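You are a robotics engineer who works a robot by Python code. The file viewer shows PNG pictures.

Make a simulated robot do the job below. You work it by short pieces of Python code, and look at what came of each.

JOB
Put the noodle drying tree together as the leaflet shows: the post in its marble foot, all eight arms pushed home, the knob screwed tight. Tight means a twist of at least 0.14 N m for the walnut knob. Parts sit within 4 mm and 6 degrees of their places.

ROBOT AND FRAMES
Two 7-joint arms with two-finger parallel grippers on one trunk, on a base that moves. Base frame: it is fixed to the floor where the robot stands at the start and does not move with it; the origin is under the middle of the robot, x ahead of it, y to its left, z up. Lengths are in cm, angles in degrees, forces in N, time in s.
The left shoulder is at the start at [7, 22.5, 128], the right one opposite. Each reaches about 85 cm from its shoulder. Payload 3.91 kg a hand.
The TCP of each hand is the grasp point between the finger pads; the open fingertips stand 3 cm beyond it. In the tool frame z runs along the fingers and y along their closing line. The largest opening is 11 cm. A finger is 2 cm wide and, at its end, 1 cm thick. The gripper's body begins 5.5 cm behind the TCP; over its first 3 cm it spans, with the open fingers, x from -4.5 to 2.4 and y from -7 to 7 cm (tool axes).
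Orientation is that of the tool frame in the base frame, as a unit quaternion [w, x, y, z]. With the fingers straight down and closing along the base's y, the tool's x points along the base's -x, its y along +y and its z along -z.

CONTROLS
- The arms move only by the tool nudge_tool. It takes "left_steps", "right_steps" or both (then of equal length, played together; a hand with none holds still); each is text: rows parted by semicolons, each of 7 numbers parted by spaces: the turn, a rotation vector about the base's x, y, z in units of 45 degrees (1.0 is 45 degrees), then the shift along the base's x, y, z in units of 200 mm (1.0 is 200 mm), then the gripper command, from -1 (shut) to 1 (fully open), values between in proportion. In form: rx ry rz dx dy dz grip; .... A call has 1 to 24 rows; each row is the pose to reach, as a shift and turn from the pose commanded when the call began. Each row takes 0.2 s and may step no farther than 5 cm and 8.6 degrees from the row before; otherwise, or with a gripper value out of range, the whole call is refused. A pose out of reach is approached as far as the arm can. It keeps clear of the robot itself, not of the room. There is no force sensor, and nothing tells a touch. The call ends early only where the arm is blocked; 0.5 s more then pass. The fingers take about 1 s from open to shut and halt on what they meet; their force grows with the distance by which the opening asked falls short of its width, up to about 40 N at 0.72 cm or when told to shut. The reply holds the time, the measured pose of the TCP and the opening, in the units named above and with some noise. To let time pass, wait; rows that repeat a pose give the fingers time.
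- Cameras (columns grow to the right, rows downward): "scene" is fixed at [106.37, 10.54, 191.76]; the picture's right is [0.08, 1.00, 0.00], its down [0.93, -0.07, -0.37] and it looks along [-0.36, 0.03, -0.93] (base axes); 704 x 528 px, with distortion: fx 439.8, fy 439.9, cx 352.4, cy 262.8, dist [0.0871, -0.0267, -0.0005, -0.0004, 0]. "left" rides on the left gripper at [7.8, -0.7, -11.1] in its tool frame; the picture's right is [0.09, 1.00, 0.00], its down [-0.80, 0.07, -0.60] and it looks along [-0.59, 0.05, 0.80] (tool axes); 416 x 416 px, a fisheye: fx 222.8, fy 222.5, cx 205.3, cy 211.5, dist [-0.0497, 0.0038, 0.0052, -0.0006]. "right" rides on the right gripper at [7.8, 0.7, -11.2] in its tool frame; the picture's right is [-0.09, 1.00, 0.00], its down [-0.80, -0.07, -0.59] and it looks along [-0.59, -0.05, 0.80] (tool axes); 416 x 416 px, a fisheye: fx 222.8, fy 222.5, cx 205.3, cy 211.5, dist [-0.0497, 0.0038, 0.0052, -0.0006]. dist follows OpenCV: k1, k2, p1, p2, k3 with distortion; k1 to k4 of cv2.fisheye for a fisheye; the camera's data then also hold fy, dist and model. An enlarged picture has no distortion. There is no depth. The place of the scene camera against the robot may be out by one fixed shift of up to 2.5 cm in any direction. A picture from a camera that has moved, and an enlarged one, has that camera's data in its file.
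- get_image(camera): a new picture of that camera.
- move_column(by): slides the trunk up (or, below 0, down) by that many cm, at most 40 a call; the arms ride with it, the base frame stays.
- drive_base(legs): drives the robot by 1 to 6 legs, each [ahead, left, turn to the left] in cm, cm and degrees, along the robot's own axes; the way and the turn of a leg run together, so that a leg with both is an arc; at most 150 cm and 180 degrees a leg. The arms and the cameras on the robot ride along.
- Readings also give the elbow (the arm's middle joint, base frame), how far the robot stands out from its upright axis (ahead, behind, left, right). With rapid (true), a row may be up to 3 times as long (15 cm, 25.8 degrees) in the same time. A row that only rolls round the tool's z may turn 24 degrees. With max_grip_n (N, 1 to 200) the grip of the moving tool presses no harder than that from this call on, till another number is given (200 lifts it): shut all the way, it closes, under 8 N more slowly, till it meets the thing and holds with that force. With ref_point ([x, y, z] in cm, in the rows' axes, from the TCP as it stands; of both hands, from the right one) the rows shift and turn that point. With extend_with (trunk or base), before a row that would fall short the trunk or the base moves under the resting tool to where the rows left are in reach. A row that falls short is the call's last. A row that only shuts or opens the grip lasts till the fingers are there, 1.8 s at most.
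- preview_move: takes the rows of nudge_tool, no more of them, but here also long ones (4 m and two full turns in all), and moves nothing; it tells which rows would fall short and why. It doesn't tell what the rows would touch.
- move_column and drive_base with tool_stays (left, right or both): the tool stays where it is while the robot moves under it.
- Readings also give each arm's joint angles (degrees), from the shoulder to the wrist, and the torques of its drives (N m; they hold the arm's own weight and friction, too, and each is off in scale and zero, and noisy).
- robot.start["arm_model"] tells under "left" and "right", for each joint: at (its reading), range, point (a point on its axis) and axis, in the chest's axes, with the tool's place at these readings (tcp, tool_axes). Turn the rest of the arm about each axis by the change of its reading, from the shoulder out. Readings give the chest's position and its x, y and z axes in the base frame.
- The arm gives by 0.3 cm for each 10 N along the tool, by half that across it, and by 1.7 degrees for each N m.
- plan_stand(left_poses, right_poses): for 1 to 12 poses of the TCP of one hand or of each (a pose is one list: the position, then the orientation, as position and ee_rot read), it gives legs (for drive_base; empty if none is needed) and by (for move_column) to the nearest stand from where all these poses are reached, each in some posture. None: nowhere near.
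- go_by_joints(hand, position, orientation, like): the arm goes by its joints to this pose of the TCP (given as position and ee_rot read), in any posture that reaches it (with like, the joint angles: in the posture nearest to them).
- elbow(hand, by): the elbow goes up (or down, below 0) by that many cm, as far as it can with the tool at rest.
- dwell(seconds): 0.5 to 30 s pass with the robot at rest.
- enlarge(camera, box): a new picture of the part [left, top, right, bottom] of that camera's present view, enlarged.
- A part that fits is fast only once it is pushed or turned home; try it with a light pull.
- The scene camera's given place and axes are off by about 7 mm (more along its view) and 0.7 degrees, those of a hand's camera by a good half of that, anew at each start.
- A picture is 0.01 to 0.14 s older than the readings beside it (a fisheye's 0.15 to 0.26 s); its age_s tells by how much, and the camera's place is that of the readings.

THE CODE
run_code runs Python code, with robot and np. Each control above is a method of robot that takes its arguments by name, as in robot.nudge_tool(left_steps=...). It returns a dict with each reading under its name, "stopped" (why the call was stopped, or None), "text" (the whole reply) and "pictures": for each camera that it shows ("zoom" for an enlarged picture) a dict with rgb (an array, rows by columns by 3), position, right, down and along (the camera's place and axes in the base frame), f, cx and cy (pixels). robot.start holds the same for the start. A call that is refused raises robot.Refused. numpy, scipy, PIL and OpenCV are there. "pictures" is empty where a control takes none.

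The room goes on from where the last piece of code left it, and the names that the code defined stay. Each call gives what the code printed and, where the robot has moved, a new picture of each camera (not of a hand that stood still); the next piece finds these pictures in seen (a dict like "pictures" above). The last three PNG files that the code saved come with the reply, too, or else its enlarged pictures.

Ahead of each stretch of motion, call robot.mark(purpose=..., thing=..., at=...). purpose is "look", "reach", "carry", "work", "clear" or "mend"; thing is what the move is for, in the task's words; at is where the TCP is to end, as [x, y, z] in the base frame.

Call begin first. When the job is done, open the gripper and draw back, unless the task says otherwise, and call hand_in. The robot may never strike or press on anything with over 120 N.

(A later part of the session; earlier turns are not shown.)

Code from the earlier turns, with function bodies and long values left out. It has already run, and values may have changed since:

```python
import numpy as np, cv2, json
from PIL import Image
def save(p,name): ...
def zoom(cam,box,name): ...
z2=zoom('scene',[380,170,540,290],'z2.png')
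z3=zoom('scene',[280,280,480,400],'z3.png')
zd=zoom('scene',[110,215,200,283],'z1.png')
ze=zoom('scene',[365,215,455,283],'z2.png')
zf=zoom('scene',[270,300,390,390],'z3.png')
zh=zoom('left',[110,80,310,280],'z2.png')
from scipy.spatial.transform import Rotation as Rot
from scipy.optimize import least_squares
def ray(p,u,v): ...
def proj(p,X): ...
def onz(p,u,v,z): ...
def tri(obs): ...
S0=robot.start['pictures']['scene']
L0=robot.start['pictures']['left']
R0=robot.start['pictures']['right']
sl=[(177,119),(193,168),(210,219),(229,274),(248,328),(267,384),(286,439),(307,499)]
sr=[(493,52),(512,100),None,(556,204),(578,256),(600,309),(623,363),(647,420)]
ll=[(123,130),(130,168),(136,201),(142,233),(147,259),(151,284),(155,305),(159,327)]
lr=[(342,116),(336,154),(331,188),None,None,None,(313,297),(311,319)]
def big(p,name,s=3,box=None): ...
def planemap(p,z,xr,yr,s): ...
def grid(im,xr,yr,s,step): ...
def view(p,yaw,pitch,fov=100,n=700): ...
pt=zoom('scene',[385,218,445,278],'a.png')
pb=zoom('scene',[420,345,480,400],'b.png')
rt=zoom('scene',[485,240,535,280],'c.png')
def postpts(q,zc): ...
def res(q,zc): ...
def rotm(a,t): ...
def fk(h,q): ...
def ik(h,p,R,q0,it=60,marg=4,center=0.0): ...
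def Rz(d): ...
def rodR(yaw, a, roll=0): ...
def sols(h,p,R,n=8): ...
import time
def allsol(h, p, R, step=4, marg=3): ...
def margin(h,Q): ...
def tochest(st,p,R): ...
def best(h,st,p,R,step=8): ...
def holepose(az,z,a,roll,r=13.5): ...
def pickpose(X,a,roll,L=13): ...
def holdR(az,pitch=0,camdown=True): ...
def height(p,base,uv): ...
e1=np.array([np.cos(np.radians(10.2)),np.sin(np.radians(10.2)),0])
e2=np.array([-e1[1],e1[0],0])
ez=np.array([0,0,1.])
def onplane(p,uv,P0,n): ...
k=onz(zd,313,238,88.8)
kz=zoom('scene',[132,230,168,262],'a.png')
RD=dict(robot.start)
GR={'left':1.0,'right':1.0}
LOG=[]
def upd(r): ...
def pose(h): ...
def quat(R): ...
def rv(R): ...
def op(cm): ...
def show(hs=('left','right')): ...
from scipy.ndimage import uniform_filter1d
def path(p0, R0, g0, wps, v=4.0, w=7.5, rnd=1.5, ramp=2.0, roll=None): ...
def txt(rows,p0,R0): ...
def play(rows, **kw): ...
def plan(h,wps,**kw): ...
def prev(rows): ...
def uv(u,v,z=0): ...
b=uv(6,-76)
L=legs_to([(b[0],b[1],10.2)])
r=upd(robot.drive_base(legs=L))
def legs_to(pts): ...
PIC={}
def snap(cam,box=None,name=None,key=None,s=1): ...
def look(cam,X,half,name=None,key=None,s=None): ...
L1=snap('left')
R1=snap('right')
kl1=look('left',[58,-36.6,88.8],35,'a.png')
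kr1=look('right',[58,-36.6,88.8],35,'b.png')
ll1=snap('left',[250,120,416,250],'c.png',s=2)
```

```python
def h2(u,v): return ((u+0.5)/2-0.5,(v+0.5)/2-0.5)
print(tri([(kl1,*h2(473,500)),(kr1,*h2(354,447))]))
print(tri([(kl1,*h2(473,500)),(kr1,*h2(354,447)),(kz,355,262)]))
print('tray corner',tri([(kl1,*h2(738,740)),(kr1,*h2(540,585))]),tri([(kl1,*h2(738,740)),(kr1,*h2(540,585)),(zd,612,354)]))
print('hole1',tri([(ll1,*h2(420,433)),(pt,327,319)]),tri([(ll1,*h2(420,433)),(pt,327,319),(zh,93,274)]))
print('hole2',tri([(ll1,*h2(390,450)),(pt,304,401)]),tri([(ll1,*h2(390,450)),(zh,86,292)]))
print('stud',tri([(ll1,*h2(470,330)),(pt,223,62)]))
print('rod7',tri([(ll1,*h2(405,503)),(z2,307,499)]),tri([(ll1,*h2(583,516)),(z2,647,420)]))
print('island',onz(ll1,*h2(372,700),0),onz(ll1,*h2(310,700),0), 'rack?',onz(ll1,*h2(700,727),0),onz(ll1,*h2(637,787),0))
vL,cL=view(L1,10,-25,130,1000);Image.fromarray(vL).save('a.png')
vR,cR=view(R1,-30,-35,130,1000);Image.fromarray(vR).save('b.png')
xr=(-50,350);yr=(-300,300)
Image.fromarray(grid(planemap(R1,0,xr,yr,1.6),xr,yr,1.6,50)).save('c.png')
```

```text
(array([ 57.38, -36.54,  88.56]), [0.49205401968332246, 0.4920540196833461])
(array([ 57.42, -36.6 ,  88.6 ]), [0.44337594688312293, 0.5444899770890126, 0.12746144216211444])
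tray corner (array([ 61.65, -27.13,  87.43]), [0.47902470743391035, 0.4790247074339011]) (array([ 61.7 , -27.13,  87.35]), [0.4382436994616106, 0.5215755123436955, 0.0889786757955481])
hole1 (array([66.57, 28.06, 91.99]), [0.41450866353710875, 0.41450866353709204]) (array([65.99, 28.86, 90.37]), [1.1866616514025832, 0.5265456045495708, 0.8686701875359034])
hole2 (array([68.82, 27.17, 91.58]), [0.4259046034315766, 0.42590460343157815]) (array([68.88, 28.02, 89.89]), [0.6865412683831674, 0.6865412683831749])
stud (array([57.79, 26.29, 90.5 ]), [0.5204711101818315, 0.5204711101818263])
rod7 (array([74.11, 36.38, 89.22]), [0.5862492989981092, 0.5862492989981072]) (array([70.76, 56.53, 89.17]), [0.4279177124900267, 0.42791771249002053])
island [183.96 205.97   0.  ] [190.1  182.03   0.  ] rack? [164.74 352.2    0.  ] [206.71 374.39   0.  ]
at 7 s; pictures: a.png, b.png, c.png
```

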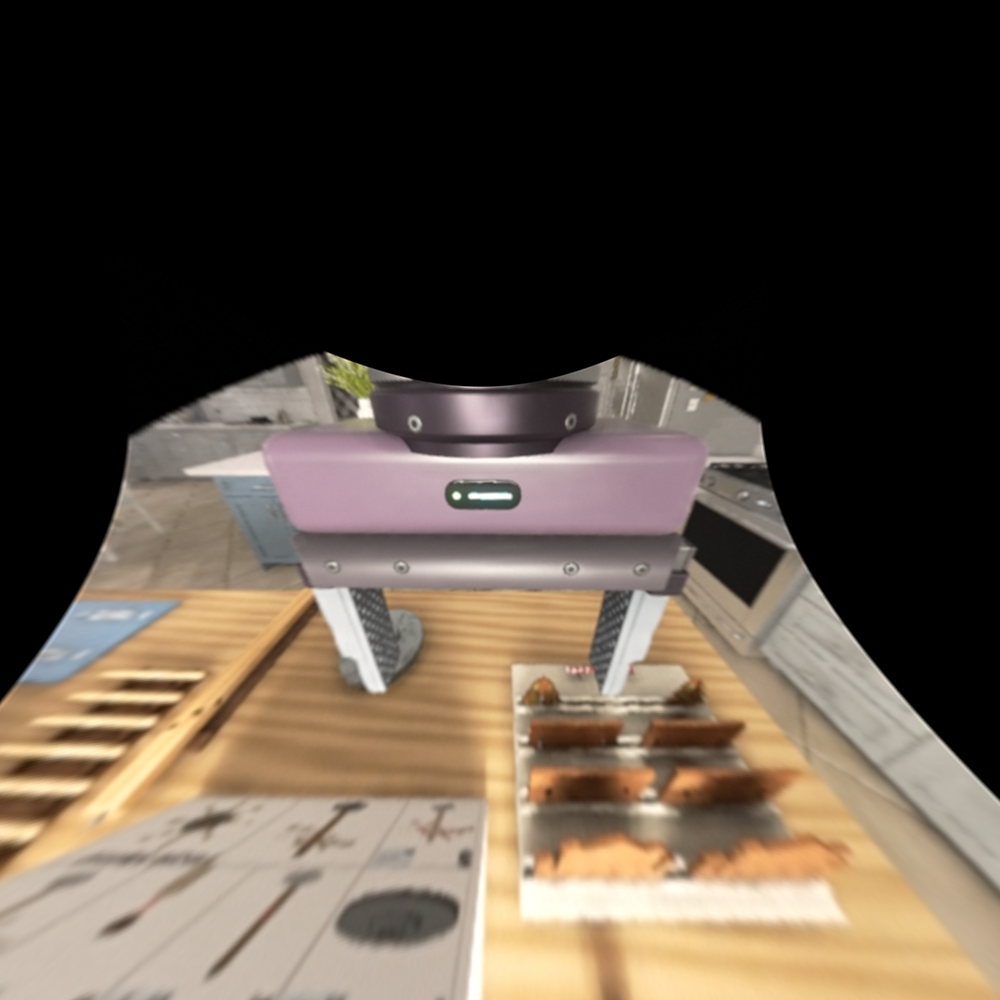

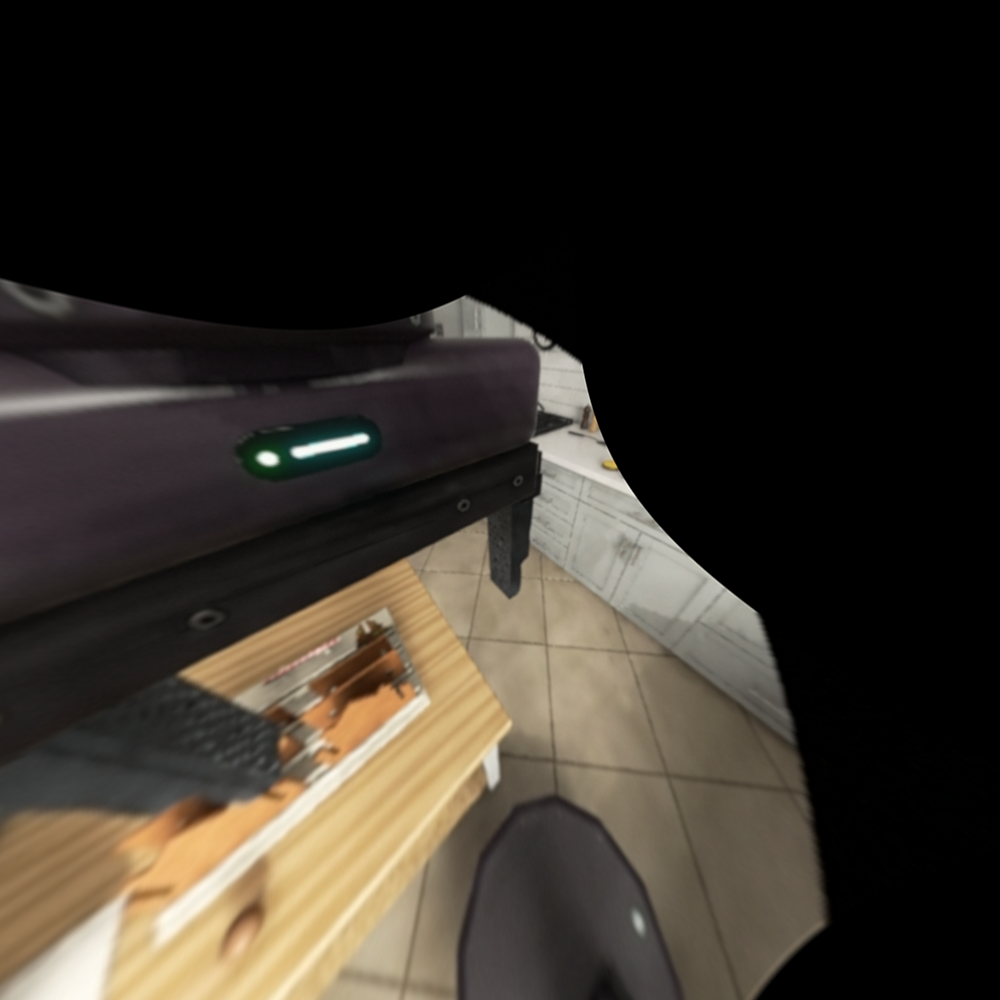

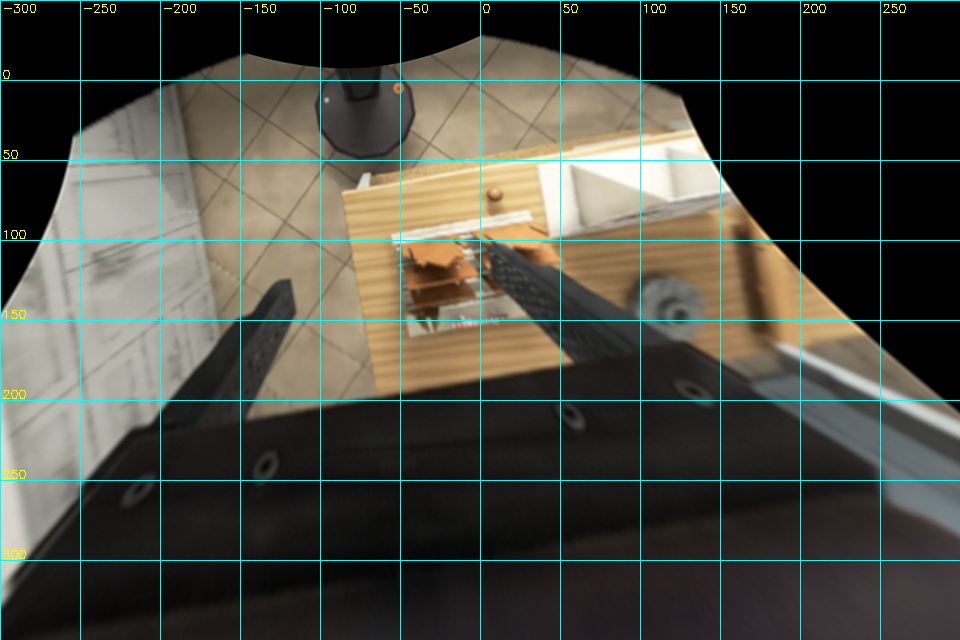

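```python
Rk=Rz(10.2)@np.diag([-1.,1,-1])
KN=np.array([57.4,-36.6,88.6])
rows={'left':plan('left',[(KN+[0,-1,33],Rk,op(8)),(KN+[0,0,11],Rk,op(6.5))])}
print(len(rows['left']));prev(rows)
prev({'left':plan('left',[(KN+[0,-1,33],Rk,op(8)),(KN+[0,0,1],Rk,op(6.5))])})
def chest():
    return np.array(RD['chest position']),np.array(RD['chest axes']).T
def solsW(h,p,R,step=4):
    c,A=chest(); return allsol(h,A.T@(np.array(p)-c),A.T@R,step=step)
for z in (125,115,105,95,90):
    A=solsW('left',[57.4,-36.6,z],Rk); A=A[np.argsort(A[:,6])]; print(z); print(np.round(A[::max(1,len(A)//10)]))
```

```text
12
every row is in reach
left hand would fall short: row 11, 12, 13, 14 (row 11: joint 1, 2 at its end (1 is at the shoulder); short by 0.3 cm and 0.0 degrees; another posture of the arm reaches the last pose; with extend_with the robot looks for a place from which the rows are in reach)
125
[[ 147.   61. -138.  126.  -79.   22.  147.   16.   48.   12.]
 [ -33.  119.   42.  126.  -79.   22.  147.   16.   48.   12.]
 [ -27.  123.   34.  127.  -74.   24.  148.   16.   47.   15.]
 [ -19.  132.   22.  128.  -62.   28.  151.   15.   44.   19.]
 [ -19.  132.   21.  128.  -61.   28.  151.   15.   44.   19.]
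 [ -13.  143.   11.  129.  -47.   32.  155.   14.   40.   23.]
 [ -13.  144.   10.  129.  -46.   32.  155.   14.   40.   23.]]
115
[[ 119.   66. -126.  124.  -76.    4.  145.   19.   49.    6.]
 [ -61.  114.   54.  124.  -76.    4.  145.   19.   49.    6.]
 [ -50.  118.   40.  125.  -69.    7.  147.   19.   48.    9.]
 [ 130.   62. -140.  125.  -69.    7.  147.   19.   48.    9.]
 [ -47.  121.   35.  125.  -66.    8.  148.   20.   48.   10.]
 [ -38.  129.   22.  126.  -54.   12.  151.   20.   45.   14.]
 [ -37.  130.   21.  126.  -54.   12.  151.   20.   45.   15.]
 [ -33.  140.   12.  127.  -42.   15.  155.   21.   41.   18.]
 [ -32.  144.    9.  127.  -37.   16.  157.   21.   40.   20.]]
105
[[  -9.    8.    2.  120.   23. -112.  -21.    4.   27.  -30.]
 [  -9.    4.    5.  120.   14. -111.  -17.    4.   25.  -30.]
 [  -9.    1.    9.  120.    6. -111.  -13.    4.   23.  -30.]
 [  -8.   -3.   12.  120.   -2. -111.   -9.    4.   21.  -30.]
 [  -7.   -6.   15.  120.  -11. -111.   -5.    5.   20.  -30.]
 [  -6.  -10.   19.  120.  -19. -112.   -1.    5.   18.  -30.]
 [  60.   67.  -77.  114.  -80.  -17.  135.   19.   49.   -6.]
 [  63.   67.  -81.  114.  -79.  -16.  135.   19.   49.   -6.]
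 [  81.   67. -103.  115.  -72.  -12.  138.   20.   49.   -2.]
 [  91.   65. -114.  115.  -68.  -10.  139.   21.   49.   -1.]
 [  98.   63. -123.  116.  -65.   -8.  140.   21.   48.    1.]
 [ 109.   59. -137.  117.  -58.   -5.  143.   23.   47.    4.]
 [ 111.   58. -141.  117.  -56.   -4.  144.   23.   47.    5.]
 [ -62.  128.   29.  118.  -49.   -1.  147.   24.   45.    8.]
 [ -60.  131.   25.  118.  -45.    0.  148.   25.   44.    9.]
 [ -57.  136.   20.  118.  -40.    2.  151.   26.   43.   11.]
 [ -54.  144.   12.  119.  -31.    4.  155.   27.   40.   13.]]
95
[[  -3.   13.  -13.   98.   80. -102.  -65.    7.   29.  -29.]
 [  -7.    8.   -7.  102.   62.  -98.  -53.    5.   26.  -30.]
 [ -10.    5.   -2.  104.   44.  -96.  -40.    4.   25.  -30.]
 [ -12.    1.    5.  106.   22.  -95.  -25.    2.   23.  -30.]
 [ -12.   -3.   11.  107.   -2.  -95.   -9.    2.   21.  -30.]
 [ -10.   -6.   18.  106.  -25.  -95.    7.    3.   20.  -30.]
 [  -7.   -8.   23.  104.  -44.  -96.   20.    5.   19.  -30.]
 [  -2.  -10.   30.  101.  -65.  -98.   35.    7.   18.  -30.]
 [  19.   52.  -39.   98.  -80.  -37.  115.   14.   45.  -18.]
 [  37.   59.  -65.  100.  -71.  -28.  121.   17.   47.  -13.]
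 [  61.   61.  -95.  102.  -61.  -20.  127.   21.   48.   -8.]
 [  85.   55. -128.  104.  -49.  -12.  136.   25.   46.   -3.]]
90
[[   2.  -11.   10.   88.   80.  -78.  -89.   10.   17.  -29.]
 [  -3.   -5.    4.   92.   66.  -84.  -69.    7.   20.  -30.]
 [  -9.   -3.    5.   96.   37.  -86.  -41.    4.   21.  -30.]
 [ -11.   -2.   10.   99.    3.  -87.  -13.    3.   21.  -30.]
 [ -10.   -1.   16.   97.  -30.  -86.   15.    3.   22.  -30.]
 [  -6.    3.   18.   93.  -60.  -85.   43.    5.   24.  -30.]
 [  -3.    9.   14.   89.  -78.  -80.   65.    7.   28.  -30.]
 [   8.   41.  -25.   89.  -76.  -48.   99.   12.   41.  -23.]
 [  27.   54.  -58.   92.  -66.  -33.  111.   16.   45.  -16.]
 [  57.   56.  -99.   94.  -54.  -20.  123.   22.   46.  -10.]
 [  87.   44. -143.   97.  -35.   -8.  141.   29.   42.   -3.]]
at 7 s; pictures: scene
```

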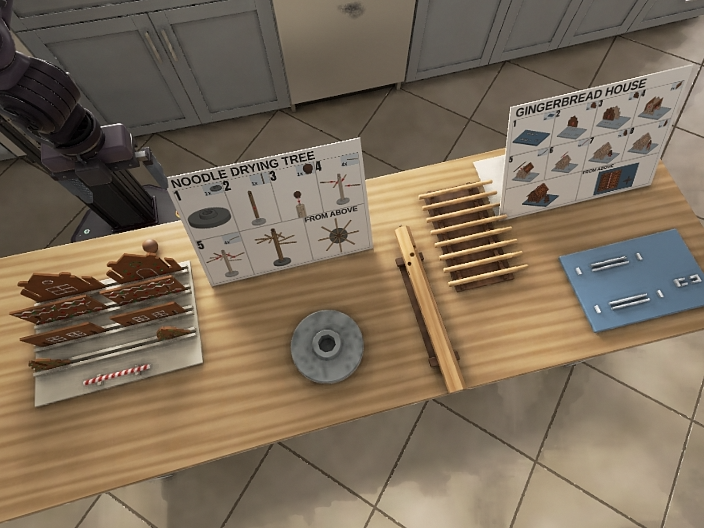

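```python
robot.mark(purpose='reach',thing='walnut knob',at=[57.4,-36.6,89.8])
rows={'left':plan('left',[(KN+[0,-0.5,34],Rk,op(8)),(KN+[0,0,27],Rk,op(6.5))])}
play(rows)
upd(robot.move_column(by=-17)); show()
kl2=look('left',KN,45,'a.png')
L2=snap('left',None,'b.png',s=2)
```

```text
left [ 57.27 -36.83  98.8 ] x [-0.98 -0.18  0.  ] z [-0.  0. -1.] open 6.46 q [-38.7, 126.7, 26.0, 127.0, -58.6, 11.4, 151.4] elbow [36.89, -22.24, 139.42]
right [ 54.87 -66.57 119.49] x [-0.99 -0.16  0.  ] z [ 0. -0. -1.] open 11.0 q [137.4, 19.4, -92.7, 120.4, -76.4, 44.8, -164.5] elbow [55.87, -96.98, 147.24]
t 12.4 base [24.34, -71.05, 9.5] chest [24.79, -70.65, 125.93]
at 12 s; pictures: scene, right, left, a.png, b.png
```

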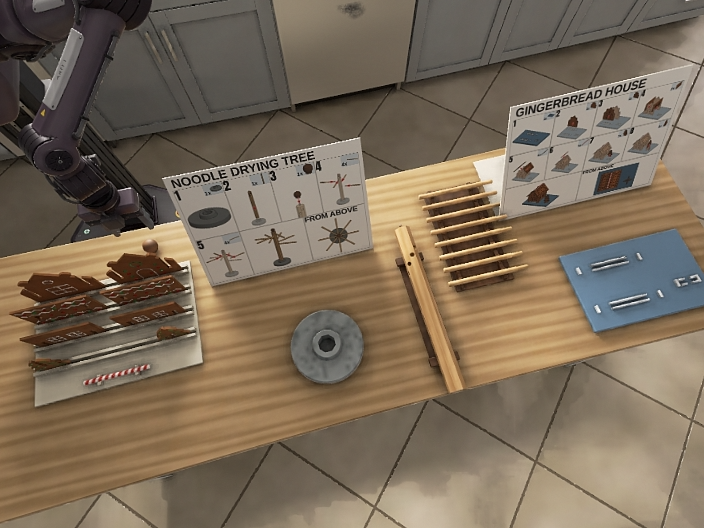

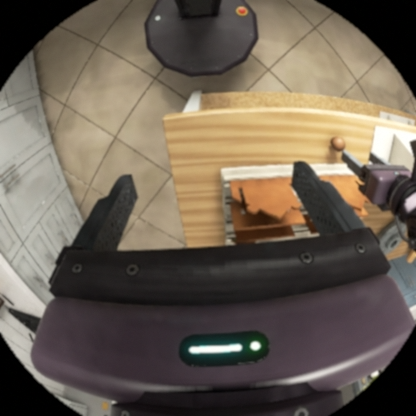

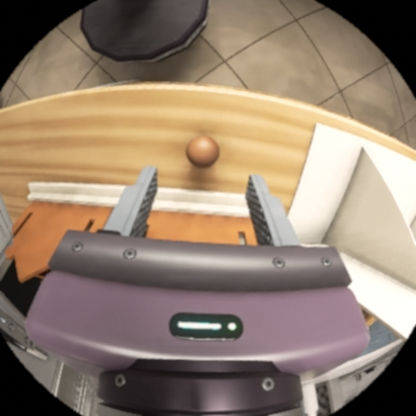

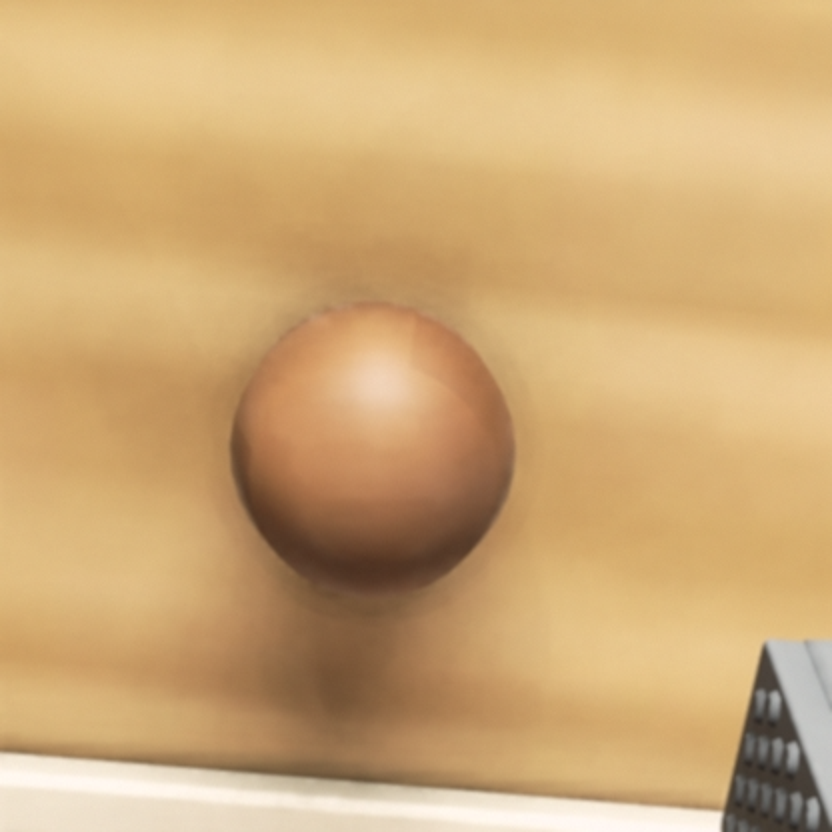

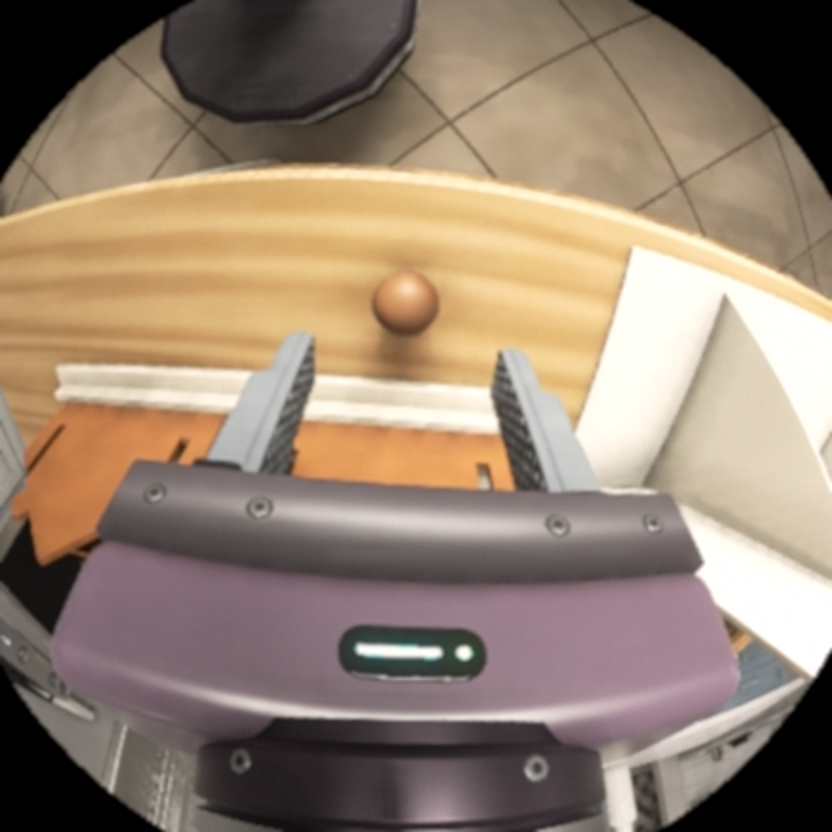

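```python
o=[(kl2,*h2(373,447)),(kl1,*h2(473,500)),(kr1,*h2(354,447)),(kz,355,262)]
print(tri(o),tri(o[:2]),tri([o[0],o[3]]),tri([o[0],o[2]]))
print(onz(kl2,*h2(373,447),88.6),np.linalg.norm(onz(kl2,*h2(231,447),88.6)-onz(kl2,*h2(515,447),88.6)))
fl1=snap('left',[115,150,185,220],'a.png',s=2)
fl2=snap('left',[225,155,295,225],'b.png',s=2)
def T(h,x): p,R=pose(h); return p+R@np.array(x,float)
for f,sg in((fl1,-1),(fl2,1)):
    print([np.round(proj(f,T('left',[x,sg*3.23,3]))*2+0.5) for x in (1,-1)])
kr2=look('right',[57.4,-36.6,93],35,'c.png')
print([np.round(proj(kr2,T('left',[x,sg*3.23,3]))*2+0.5) for x in (1,-1) for sg in (-1,1)])
```

```text
(array([ 57.42, -36.74,  88.55]), [0.3555892424269948, 0.44276174273629504, 0.5997262439664415, 0.05063501555944533]) (array([ 57.89, -36.95,  87.35]), [0.042476105701108394, 0.042476105701108845]) (array([ 57.46, -36.95,  88.35]), [0.15211311011261086, 0.15211311011260725]) (array([ 56.71, -37.3 ,  90.33]), [0.11268229678718882, 0.11268229678717435])
[ 57.45 -37.09  88.6 ] 3.429382459330837
[array([580., 275.]), array([588., 535.])]
[array([304., 293.]), array([243., 545.])]
[array([279., 479.]), array([525., 455.]), array([255., 548.]), array([493., 526.])]
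at 12 s; pictures: a.png, b.png, c.png
```

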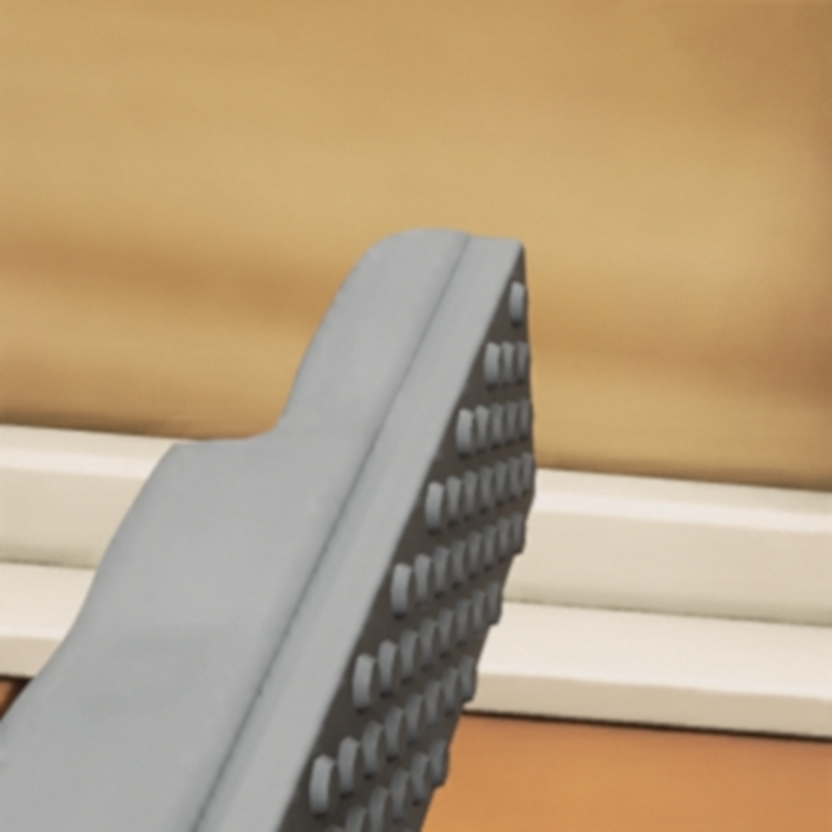

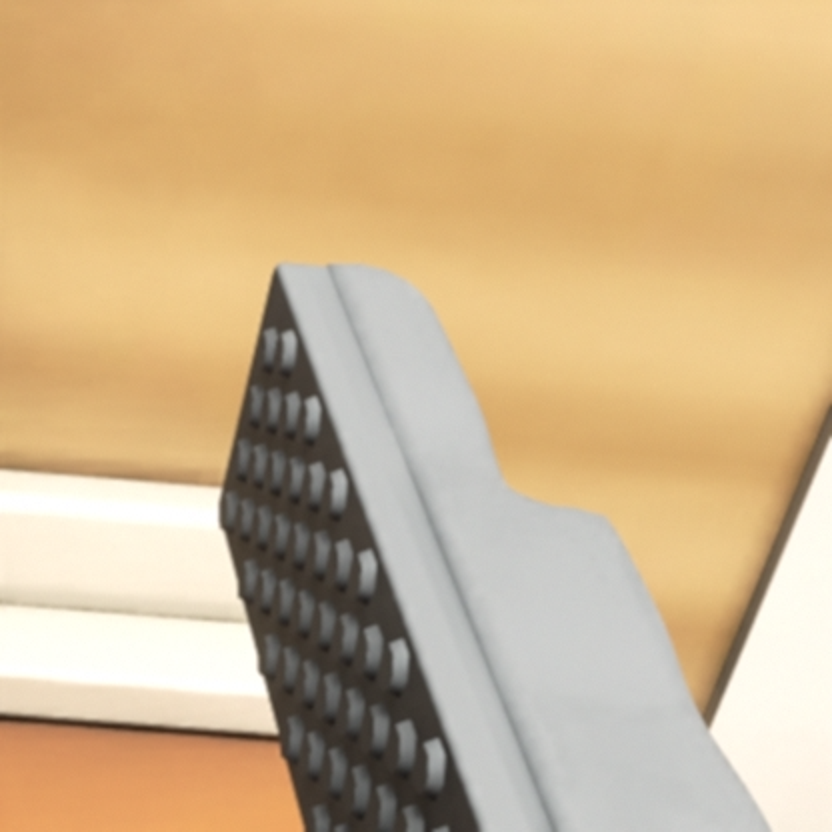

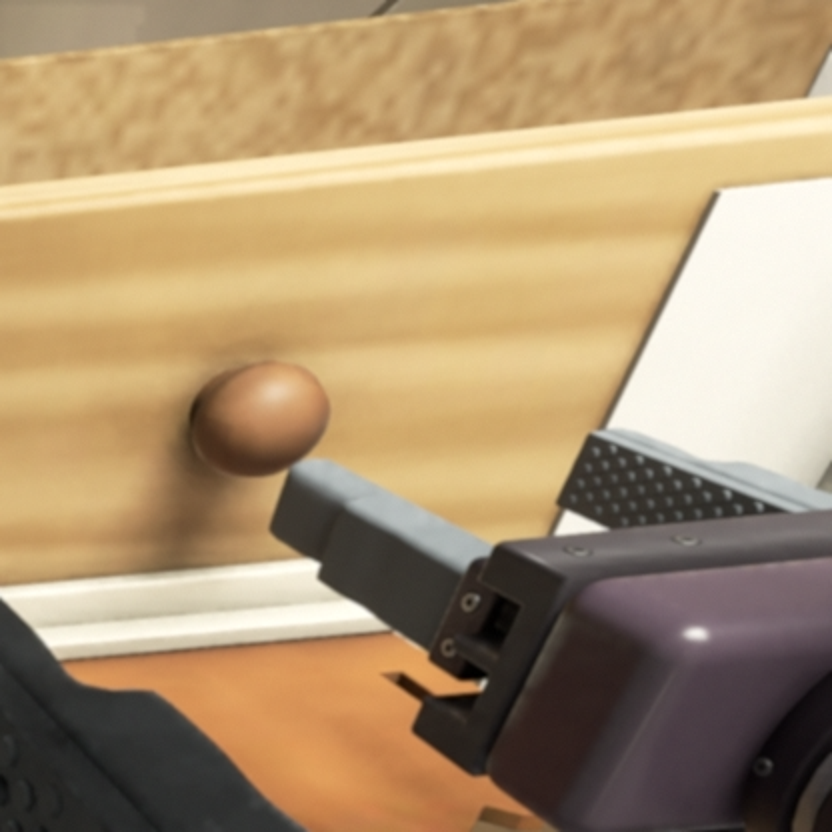

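```python
OBS=[]   # (pic, name, uv, sigma_px) ; name may be ('tool',hand,pose,xyz)
def ob(p,name,u,v,s=1,sig=None):
    u,v=((u+0.5)/s-0.5,(v+0.5)/s-0.5); OBS.append((p,name,(u,v),sig or 1.0))
def tp(h,x,side): return ('tool',pose(h),np.array(x,float),side)
for p,u,v in((kl2,373,447),(kl1,473,500),(kr1,354,447),(kr2,262,419)): ob(p,'knob',u,v,2,1.5)
ob(kz,'knob',355,262,1,4)
ob(kl1,'gtray',738,740,2);ob(kr1,'gtray',540,585,2);ob(zd,'gtray',612,354,1,2)
ob(kr1,'lbase',762,232,2);ob(kr2,'lbase',717,192,2);ob(L2,'lbase',633,246,2)
w=RD['left_opening']/2
ob(fl1,tp('left',[1,-w,3],-1),523,243,2,2);ob(fl1,tp('left',[-1,-w,3],-1),535,490,2,4)
ob(fl2,tp('left',[1,w,3],1),279,265,2,2);ob(fl2,tp('left',[-1,w,3],1),220,512,2,4)
ob(kr2,tp('left',[1,w,3],1),593,433,2);ob(kr2,tp('left',[-1,w,3],1),557,503,2)
for i in range(8):
    ob(z2,'butt%d'%i,*sl[i],1,2);ob(zh,'butt%d'%i,*ll[i],1,1.5)
    if sr[i] and lr[i]: ob(z2,'tip%d'%i,*sr[i],1,2);ob(zh,'tip%d'%i,*lr[i],1,1.5)
for n,u,v in(('butt7',405,503),('tip7',583,516),('butt6',429,472),('tip6',614,487),('butt4',477,408),('butt2',537,330),('tip1',794,311),('hole1',420,433),('hole2',390,450),('hole3',364,461),('stud',470,330),('lfoot',335,346),('lbaseR',487,82),('blue1',517,632),('blue2',645,508)): ob(ll1,n,u,v,2,1.3)
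ob(pt,'hole1',327,319);ob(pt,'hole2',304,401);ob(pt,'hole3',299,486);ob(pt,'stud',223,62,1,3)
ob(zh,'hole1',93,274);ob(zh,'hole2',86,292)
ob(S0,'lfoot',746,497,2,.7);ob(L0,'lfoot',207,362,2);ob(R0,'lbaseR',572,315,2);ob(L0,'lbaseR',163,189,2)
ob(S0,'blue1',1190,662,2,.7);ob(S0,'blue2',1117,513,2,.7)
ob(R0,'gbase',775,288,2);ob(L0,'gbase',542,146,2);ob(S0,'gbase',946,323,2,.7)
ob(R0,'butt0',687,364,2);ob(R0,'tip0',787,345,2)
CAL={c:np.zeros(6) for c in('scene','left','right')}
def cal(p,C=None,ex=None):
    c=(C or CAL)[p['cam']]
    if ex is not None: c=c+ex
    B=np.stack([p['right'],p['down'],p['along']],1); q=dict(p)
    U,_,Vt=np.linalg.svd(B);B=U@Vt
    q['position']=p['position']+B@c[:3]; B=B@Rot.from_rotvec(np.radians(c[3:])).as_matrix()
    q['right'],q['down'],q['along']=B.T; return q
LM={}
def bundle(verbose=True):
    names=sorted({o[1] for o in OBS if isinstance(o[1],str)}); names=[n for n in names if sum(o[1]==n for o in OBS if isinstance(o[1],str))>1]
    use=[o for o in OBS if not isinstance(o[1],str) or o[1] in names]
    vk=lambda p:(p['cam'],tuple(p['position']))
    views=sorted({vk(o[0]) for o in use if o[0]['cam']!='scene' and isinstance(o[1],str)})
    X0=[tri([(cal(o[0]),*o[2]) for o in use if isinstance(o[1],str) and o[1]==n])[0] for n in names]
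    nv=len(views)
    def f(x):
        C={c:x[6*i:6*i+6] for i,c in enumerate(CAL)};V=x[21:21+6*nv].reshape(-1,6);X=x[21+6*nv:].reshape(-1,3);r=[];cache={}
        for p,n,u,s in use:
            if isinstance(n,str):
                P=X[names.index(n)]; ex=V[views.index(vk(p))] if p['cam']!='scene' else None
            else: P=n[1][0]+n[1][1]@(n[2]+[x[19]*np.sign(n[2][0]),x[18]*n[3],x[20]]); ex=None
            k=(id(p),ex is None)
            if k not in cache: cache[k]=cal(p,C,ex)
            r+=list((proj(cache[k],P)-u)/s)
        r+=list(x[:6]/[1.5,1.5,1.5,.5,.5,.5])+list(x[6:12]/[.3,.3,.4,.3,.3,.3])+list(x[12:18]/[.3,.3,.4,.3,.3,.3])+[(x[18]-.05)/.05,x[19]/.05,x[20]/.07]+list((V/[.04,.04,.04,.08,.08,.08]).ravel())
        return np.array(r)
    s=least_squares(f,np.r_[np.concatenate(list(CAL.values())),.05,0,0,np.zeros(6*nv),np.ravel(X0)],loss='soft_l1',f_scale=2,max_nfev=15)
    for i,c in enumerate(CAL): CAL[c]=s.x[6*i:6*i+6].copy()
    for n,X in zip(names,s.x[21+6*nv:].reshape(-1,3)): LM[n]=X
    sd=np.sqrt(np.diag(np.linalg.inv(s.jac.T@s.jac)))
    if verbose:
        for i,c in enumerate(CAL): print(c,CAL[c],'sd',sd[6*i:6*i+6])
        print('pad',s.x[18:21]); R=s.fun[:2*len(use)].reshape(-1,2); print('rms',np.sqrt((R**2).mean()))
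        for o,r in zip(use,R):
            if np.abs(r).max()>2.5: print('  out',o[0]['cam'],o[1] if isinstance(o[1],str) else o[1][2],r)
    return s
t=time.time();s=bundle();print(time.time()-t)
for n in LM: print(n,LM[n])
```

```text
scene [ 0.48  0.83  0.06 -0.12 -0.09  0.25] sd [0.58 0.74 0.24 0.37 0.26 0.16]
left [ 0.31  0.25  0.14  0.14 -0.12 -0.27] sd [0.05 0.07 0.19 0.19 0.15 0.11]
right [-0.48  0.04  1.13 -0.24 -0.11  0.06] sd [0.29 0.17 0.3  0.22 0.23 0.22]
pad [ 0.07 -0.04 -0.01]
rms 0.7266017542305413
  out left hole1 [-2.46 -5.48]
  out left hole2 [-1.38 -3.41]
6.313238143920898
blue1 [88.11 69.5  86.44]
blue2 [68.8  66.01 86.25]
butt0 [49.63 33.01 88.15]
butt1 [53.18 33.54 88.31]
butt2 [56.67 34.07 88.18]
butt3 [60.39 34.69 88.4 ]
butt4 [63.89 35.28 88.19]
butt5 [67.47 35.85 88.39]
butt6 [70.88 36.42 88.23]
butt7 [74.6  37.01 88.34]
gbase [38.53 49.89 85.89]
gtray [ 62.33 -27.19  86.27]
hole1 [66.25 28.96 89.1 ]
hole2 [68.81 27.94 89.39]
hole3 [71.31 27.49 89.27]
knob [ 57.99 -36.73  87.65]
lbase [ 50.78 -24.92  85.83]
lbaseR [43.57 16.26 86.24]
lfoot [62.52 19.42 86.02]
stud [58.08 26.89 89.45]
tip0 [46.55 53.2  88.08]
tip1 [49.93 53.66 88.33]
tip6 [67.7  56.58 88.23]
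tip7 [71.33 57.21 88.22]
at 12 s; pictures: none, as the robot has not moved
```

```python
OBS[:]=[o for o in OBS if not(o[0] is zh and isinstance(o[1],str) and o[1].startswith('hole'))]
ob(zh,'hole0',93,274);ob(zh,'hole1',86,292);ob(pt,'hole0',347,255)
s=bundle()
for n in LM: print(n,LM[n])
```

```text
scene [ 0.04  0.93  0.06 -0.08  0.12  0.26] sd [0.56 0.73 0.24 0.37 0.25 0.16]
left [ 0.3   0.25  0.15  0.14 -0.1  -0.17] sd [0.05 0.07 0.19 0.18 0.15 0.11]
right [-0.46  0.02  1.16 -0.24 -0.1   0.07] sd [0.29 0.17 0.3  0.22 0.23 0.22]
pad [ 0.07 -0.04 -0.01]
rms 0.39758302238477194
blue1 [88.21 69.42 86.61]
blue2 [68.9  65.96 86.42]
butt0 [49.62 33.03 88.1 ]
butt1 [53.16 33.54 88.24]
butt2 [56.68 34.08 88.18]
butt3 [60.38 34.69 88.34]
butt4 [63.91 35.28 88.18]
butt5 [67.47 35.83 88.32]
butt6 [70.9  36.4  88.23]
butt7 [74.62 36.98 88.33]
gbase [38.53 49.94 85.89]
gtray [ 62.34 -27.16  86.27]
hole1 [67.12 28.54 91.2 ]
hole2 [69.34 27.66 90.71]
hole3 [71.39 27.41 89.41]
knob [ 57.99 -36.71  87.61]
lbase [ 50.79 -24.84  85.74]
lbaseR [43.57 16.33 86.22]
lfoot [62.52 19.43 86.  ]
stud [58.16 26.83 89.6 ]
tip0 [46.56 53.24 88.07]
tip1 [49.96 53.68 88.37]
tip6 [67.73 56.59 88.25]
tip7 [71.37 57.2  88.25]
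hole0 [64.97 29.47 90.59]
at 12 s; pictures: none, as the robot has not moved
```

```python
rows={'left':plan('left',[([58.0,-36.7,96],Rk,op(5.6)),([58.0,-36.7,89.35],Rk,op(5.6))],v=2.5)}
r=prev(rows)
if 'every row' in r['text']:
    play(rows); show(['left'])
    kl3=look('left',LM['knob'],60,'a.png')
    kr3=look('right',LM['knob'],25,'b.png')
    ks3=look('scene',LM['knob'],30,'c.png')
```

```text
every row is in reach
left [ 58.1  -36.64  89.24] x [-0.98 -0.18 -0.  ] z [ 0.  0. -1.] open 5.6 q [-57.4, 131.3, 25.2, 118.9, -46.3, 1.3, 149.4] elbow [42.0, -23.02, 135.79]
t 14.0 base [24.34, -71.05, 9.5] chest [24.83, -70.62, 125.93]
at 14 s; pictures: scene, left, a.png, b.png, c.png
```

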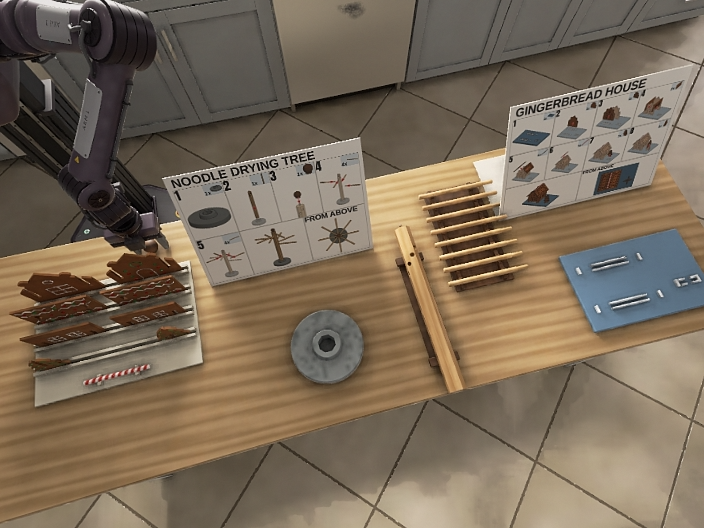

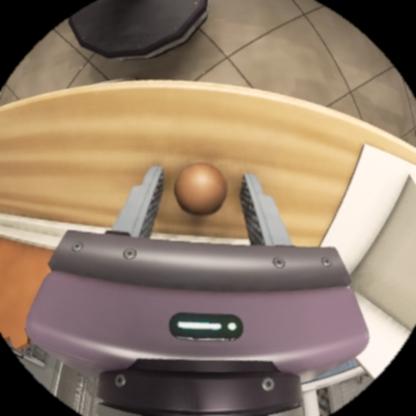

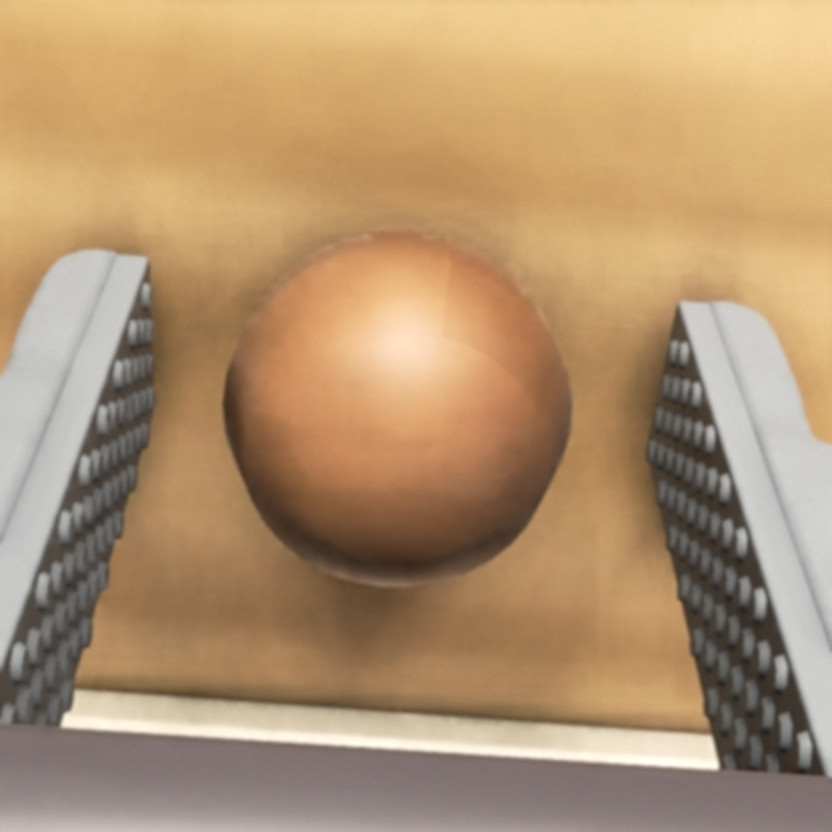

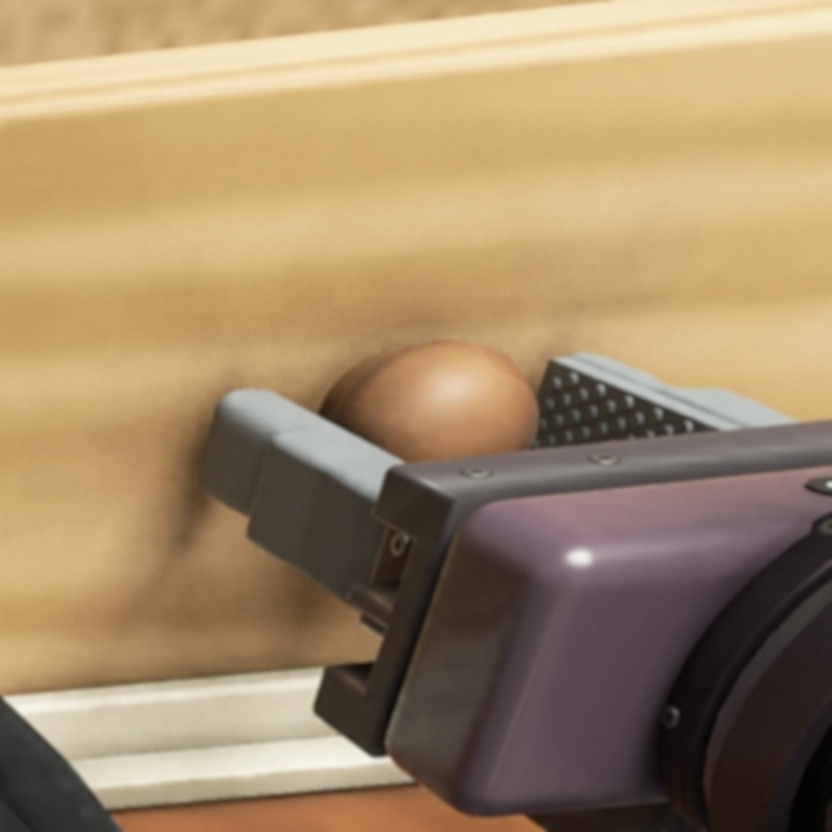

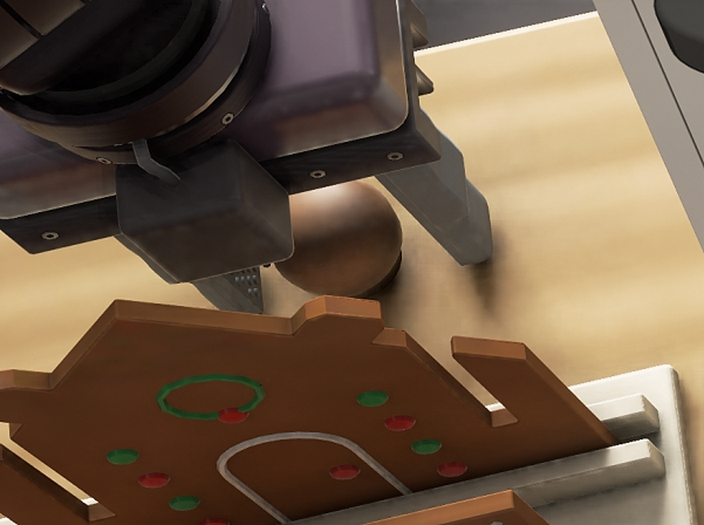

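```python
ob(kl3,'knob',398,408,2,1.5)
w=RD['left_opening']/2
ob(kl3,tp('left',[1,-w,3],-1),149,258,2,1.5);ob(kl3,tp('left',[1,w,3],1),679,302,2,1.5);ob(kl3,tp('left',[-1,w,3],1),646,452,2,3)
ob(kr3,tp('left',[1,w,3],1),551,358,2,1.5)
ob(ks3,tp('left',[-1,-w,3],-1),262,312,1,3)
s=bundle(); p,R=pose('left'); print(LM['knob'],R.T@(LM['knob']-p))
c=cal(kl3);print(np.linalg.norm(onz(c,*h2(224,405),LM['knob'][2])-onz(c,*h2(571,412),LM['knob'][2])))
```

```text
scene [ 0.03  0.85  0.03 -0.1   0.11  0.24] sd [0.55 0.73 0.21 0.37 0.25 0.13]
left [ 0.24  0.24  0.08  0.13 -0.06 -0.16] sd [0.05 0.06 0.17 0.17 0.13 0.1 ]
right [-0.58  0.08  0.95 -0.25 -0.17  0.03] sd [0.29 0.17 0.26 0.19 0.23 0.22]
pad [ 0.09 -0.04 -0.01]
rms 0.6262713152763393
  out left [ 1.  -2.8  3. ] [-3.88 -0.8 ]
  out left [1.  2.8 3. ] [-2.89 -0.27]
[ 57.96 -36.73  87.63] [ 0.16 -0.06  1.6 ]
3.5965657343619184
at 14 s; pictures: none, as the robot has not moved
```

```python
p,R=pose('left'); p1=p+R@np.array([0.14,-0.04,0])
play({'left':[(p1,R,op(4.6)),(p1,R,-1),(p1,R,-1)]}); show(['left'])
kl4=snap('left',[142,128,262,248],'a.png',s=2)
if 3.1<RD['left_opening']<3.8:
    robot.mark(purpose='carry',thing='walnut knob',at=[56,-37,125])
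    p,R=pose('left')
    play({'left':plan('left',[(p+[0,0,5],None),(p+[0,0,18],None)],v=3.5)})
    upd(robot.move_column(by=17)); show()
    kl5=snap('left',[142,128,262,248],'b.png',s=2)
```

```text
left [ 57.89 -36.68  89.37] x [-0.98 -0.18 -0.  ] z [-0.  0. -1.] open 3.4 q [-57.2, 131.3, 25.2, 119.4, -46.6, 1.0, 149.7] elbow [42.0, -23.02, 135.79]
t 15.3 base [24.34, -71.05, 9.5] chest [24.83, -70.64, 125.93]
left [ 57.94 -36.61 124.39] x [-0.98 -0.18 -0.  ] z [-0.  0. -1.] open 3.4 q [-24.9, 126.6, 29.6, 127.0, -68.6, 25.0, 150.0] elbow [33.28, -22.68, 159.09]
right [ 55.01 -66.44 136.27] x [-0.99 -0.16  0.  ] z [ 0. -0. -1.] open 11.0 q [137.5, 19.4, -92.5, 120.1, -76.7, 45.2, -164.8] elbow [55.62, -96.9, 164.06]
t 19.8 base [24.34, -71.05, 9.5] chest [24.93, -70.63, 142.73]
at 20 s; pictures: scene, right, left, a.png, b.png
```

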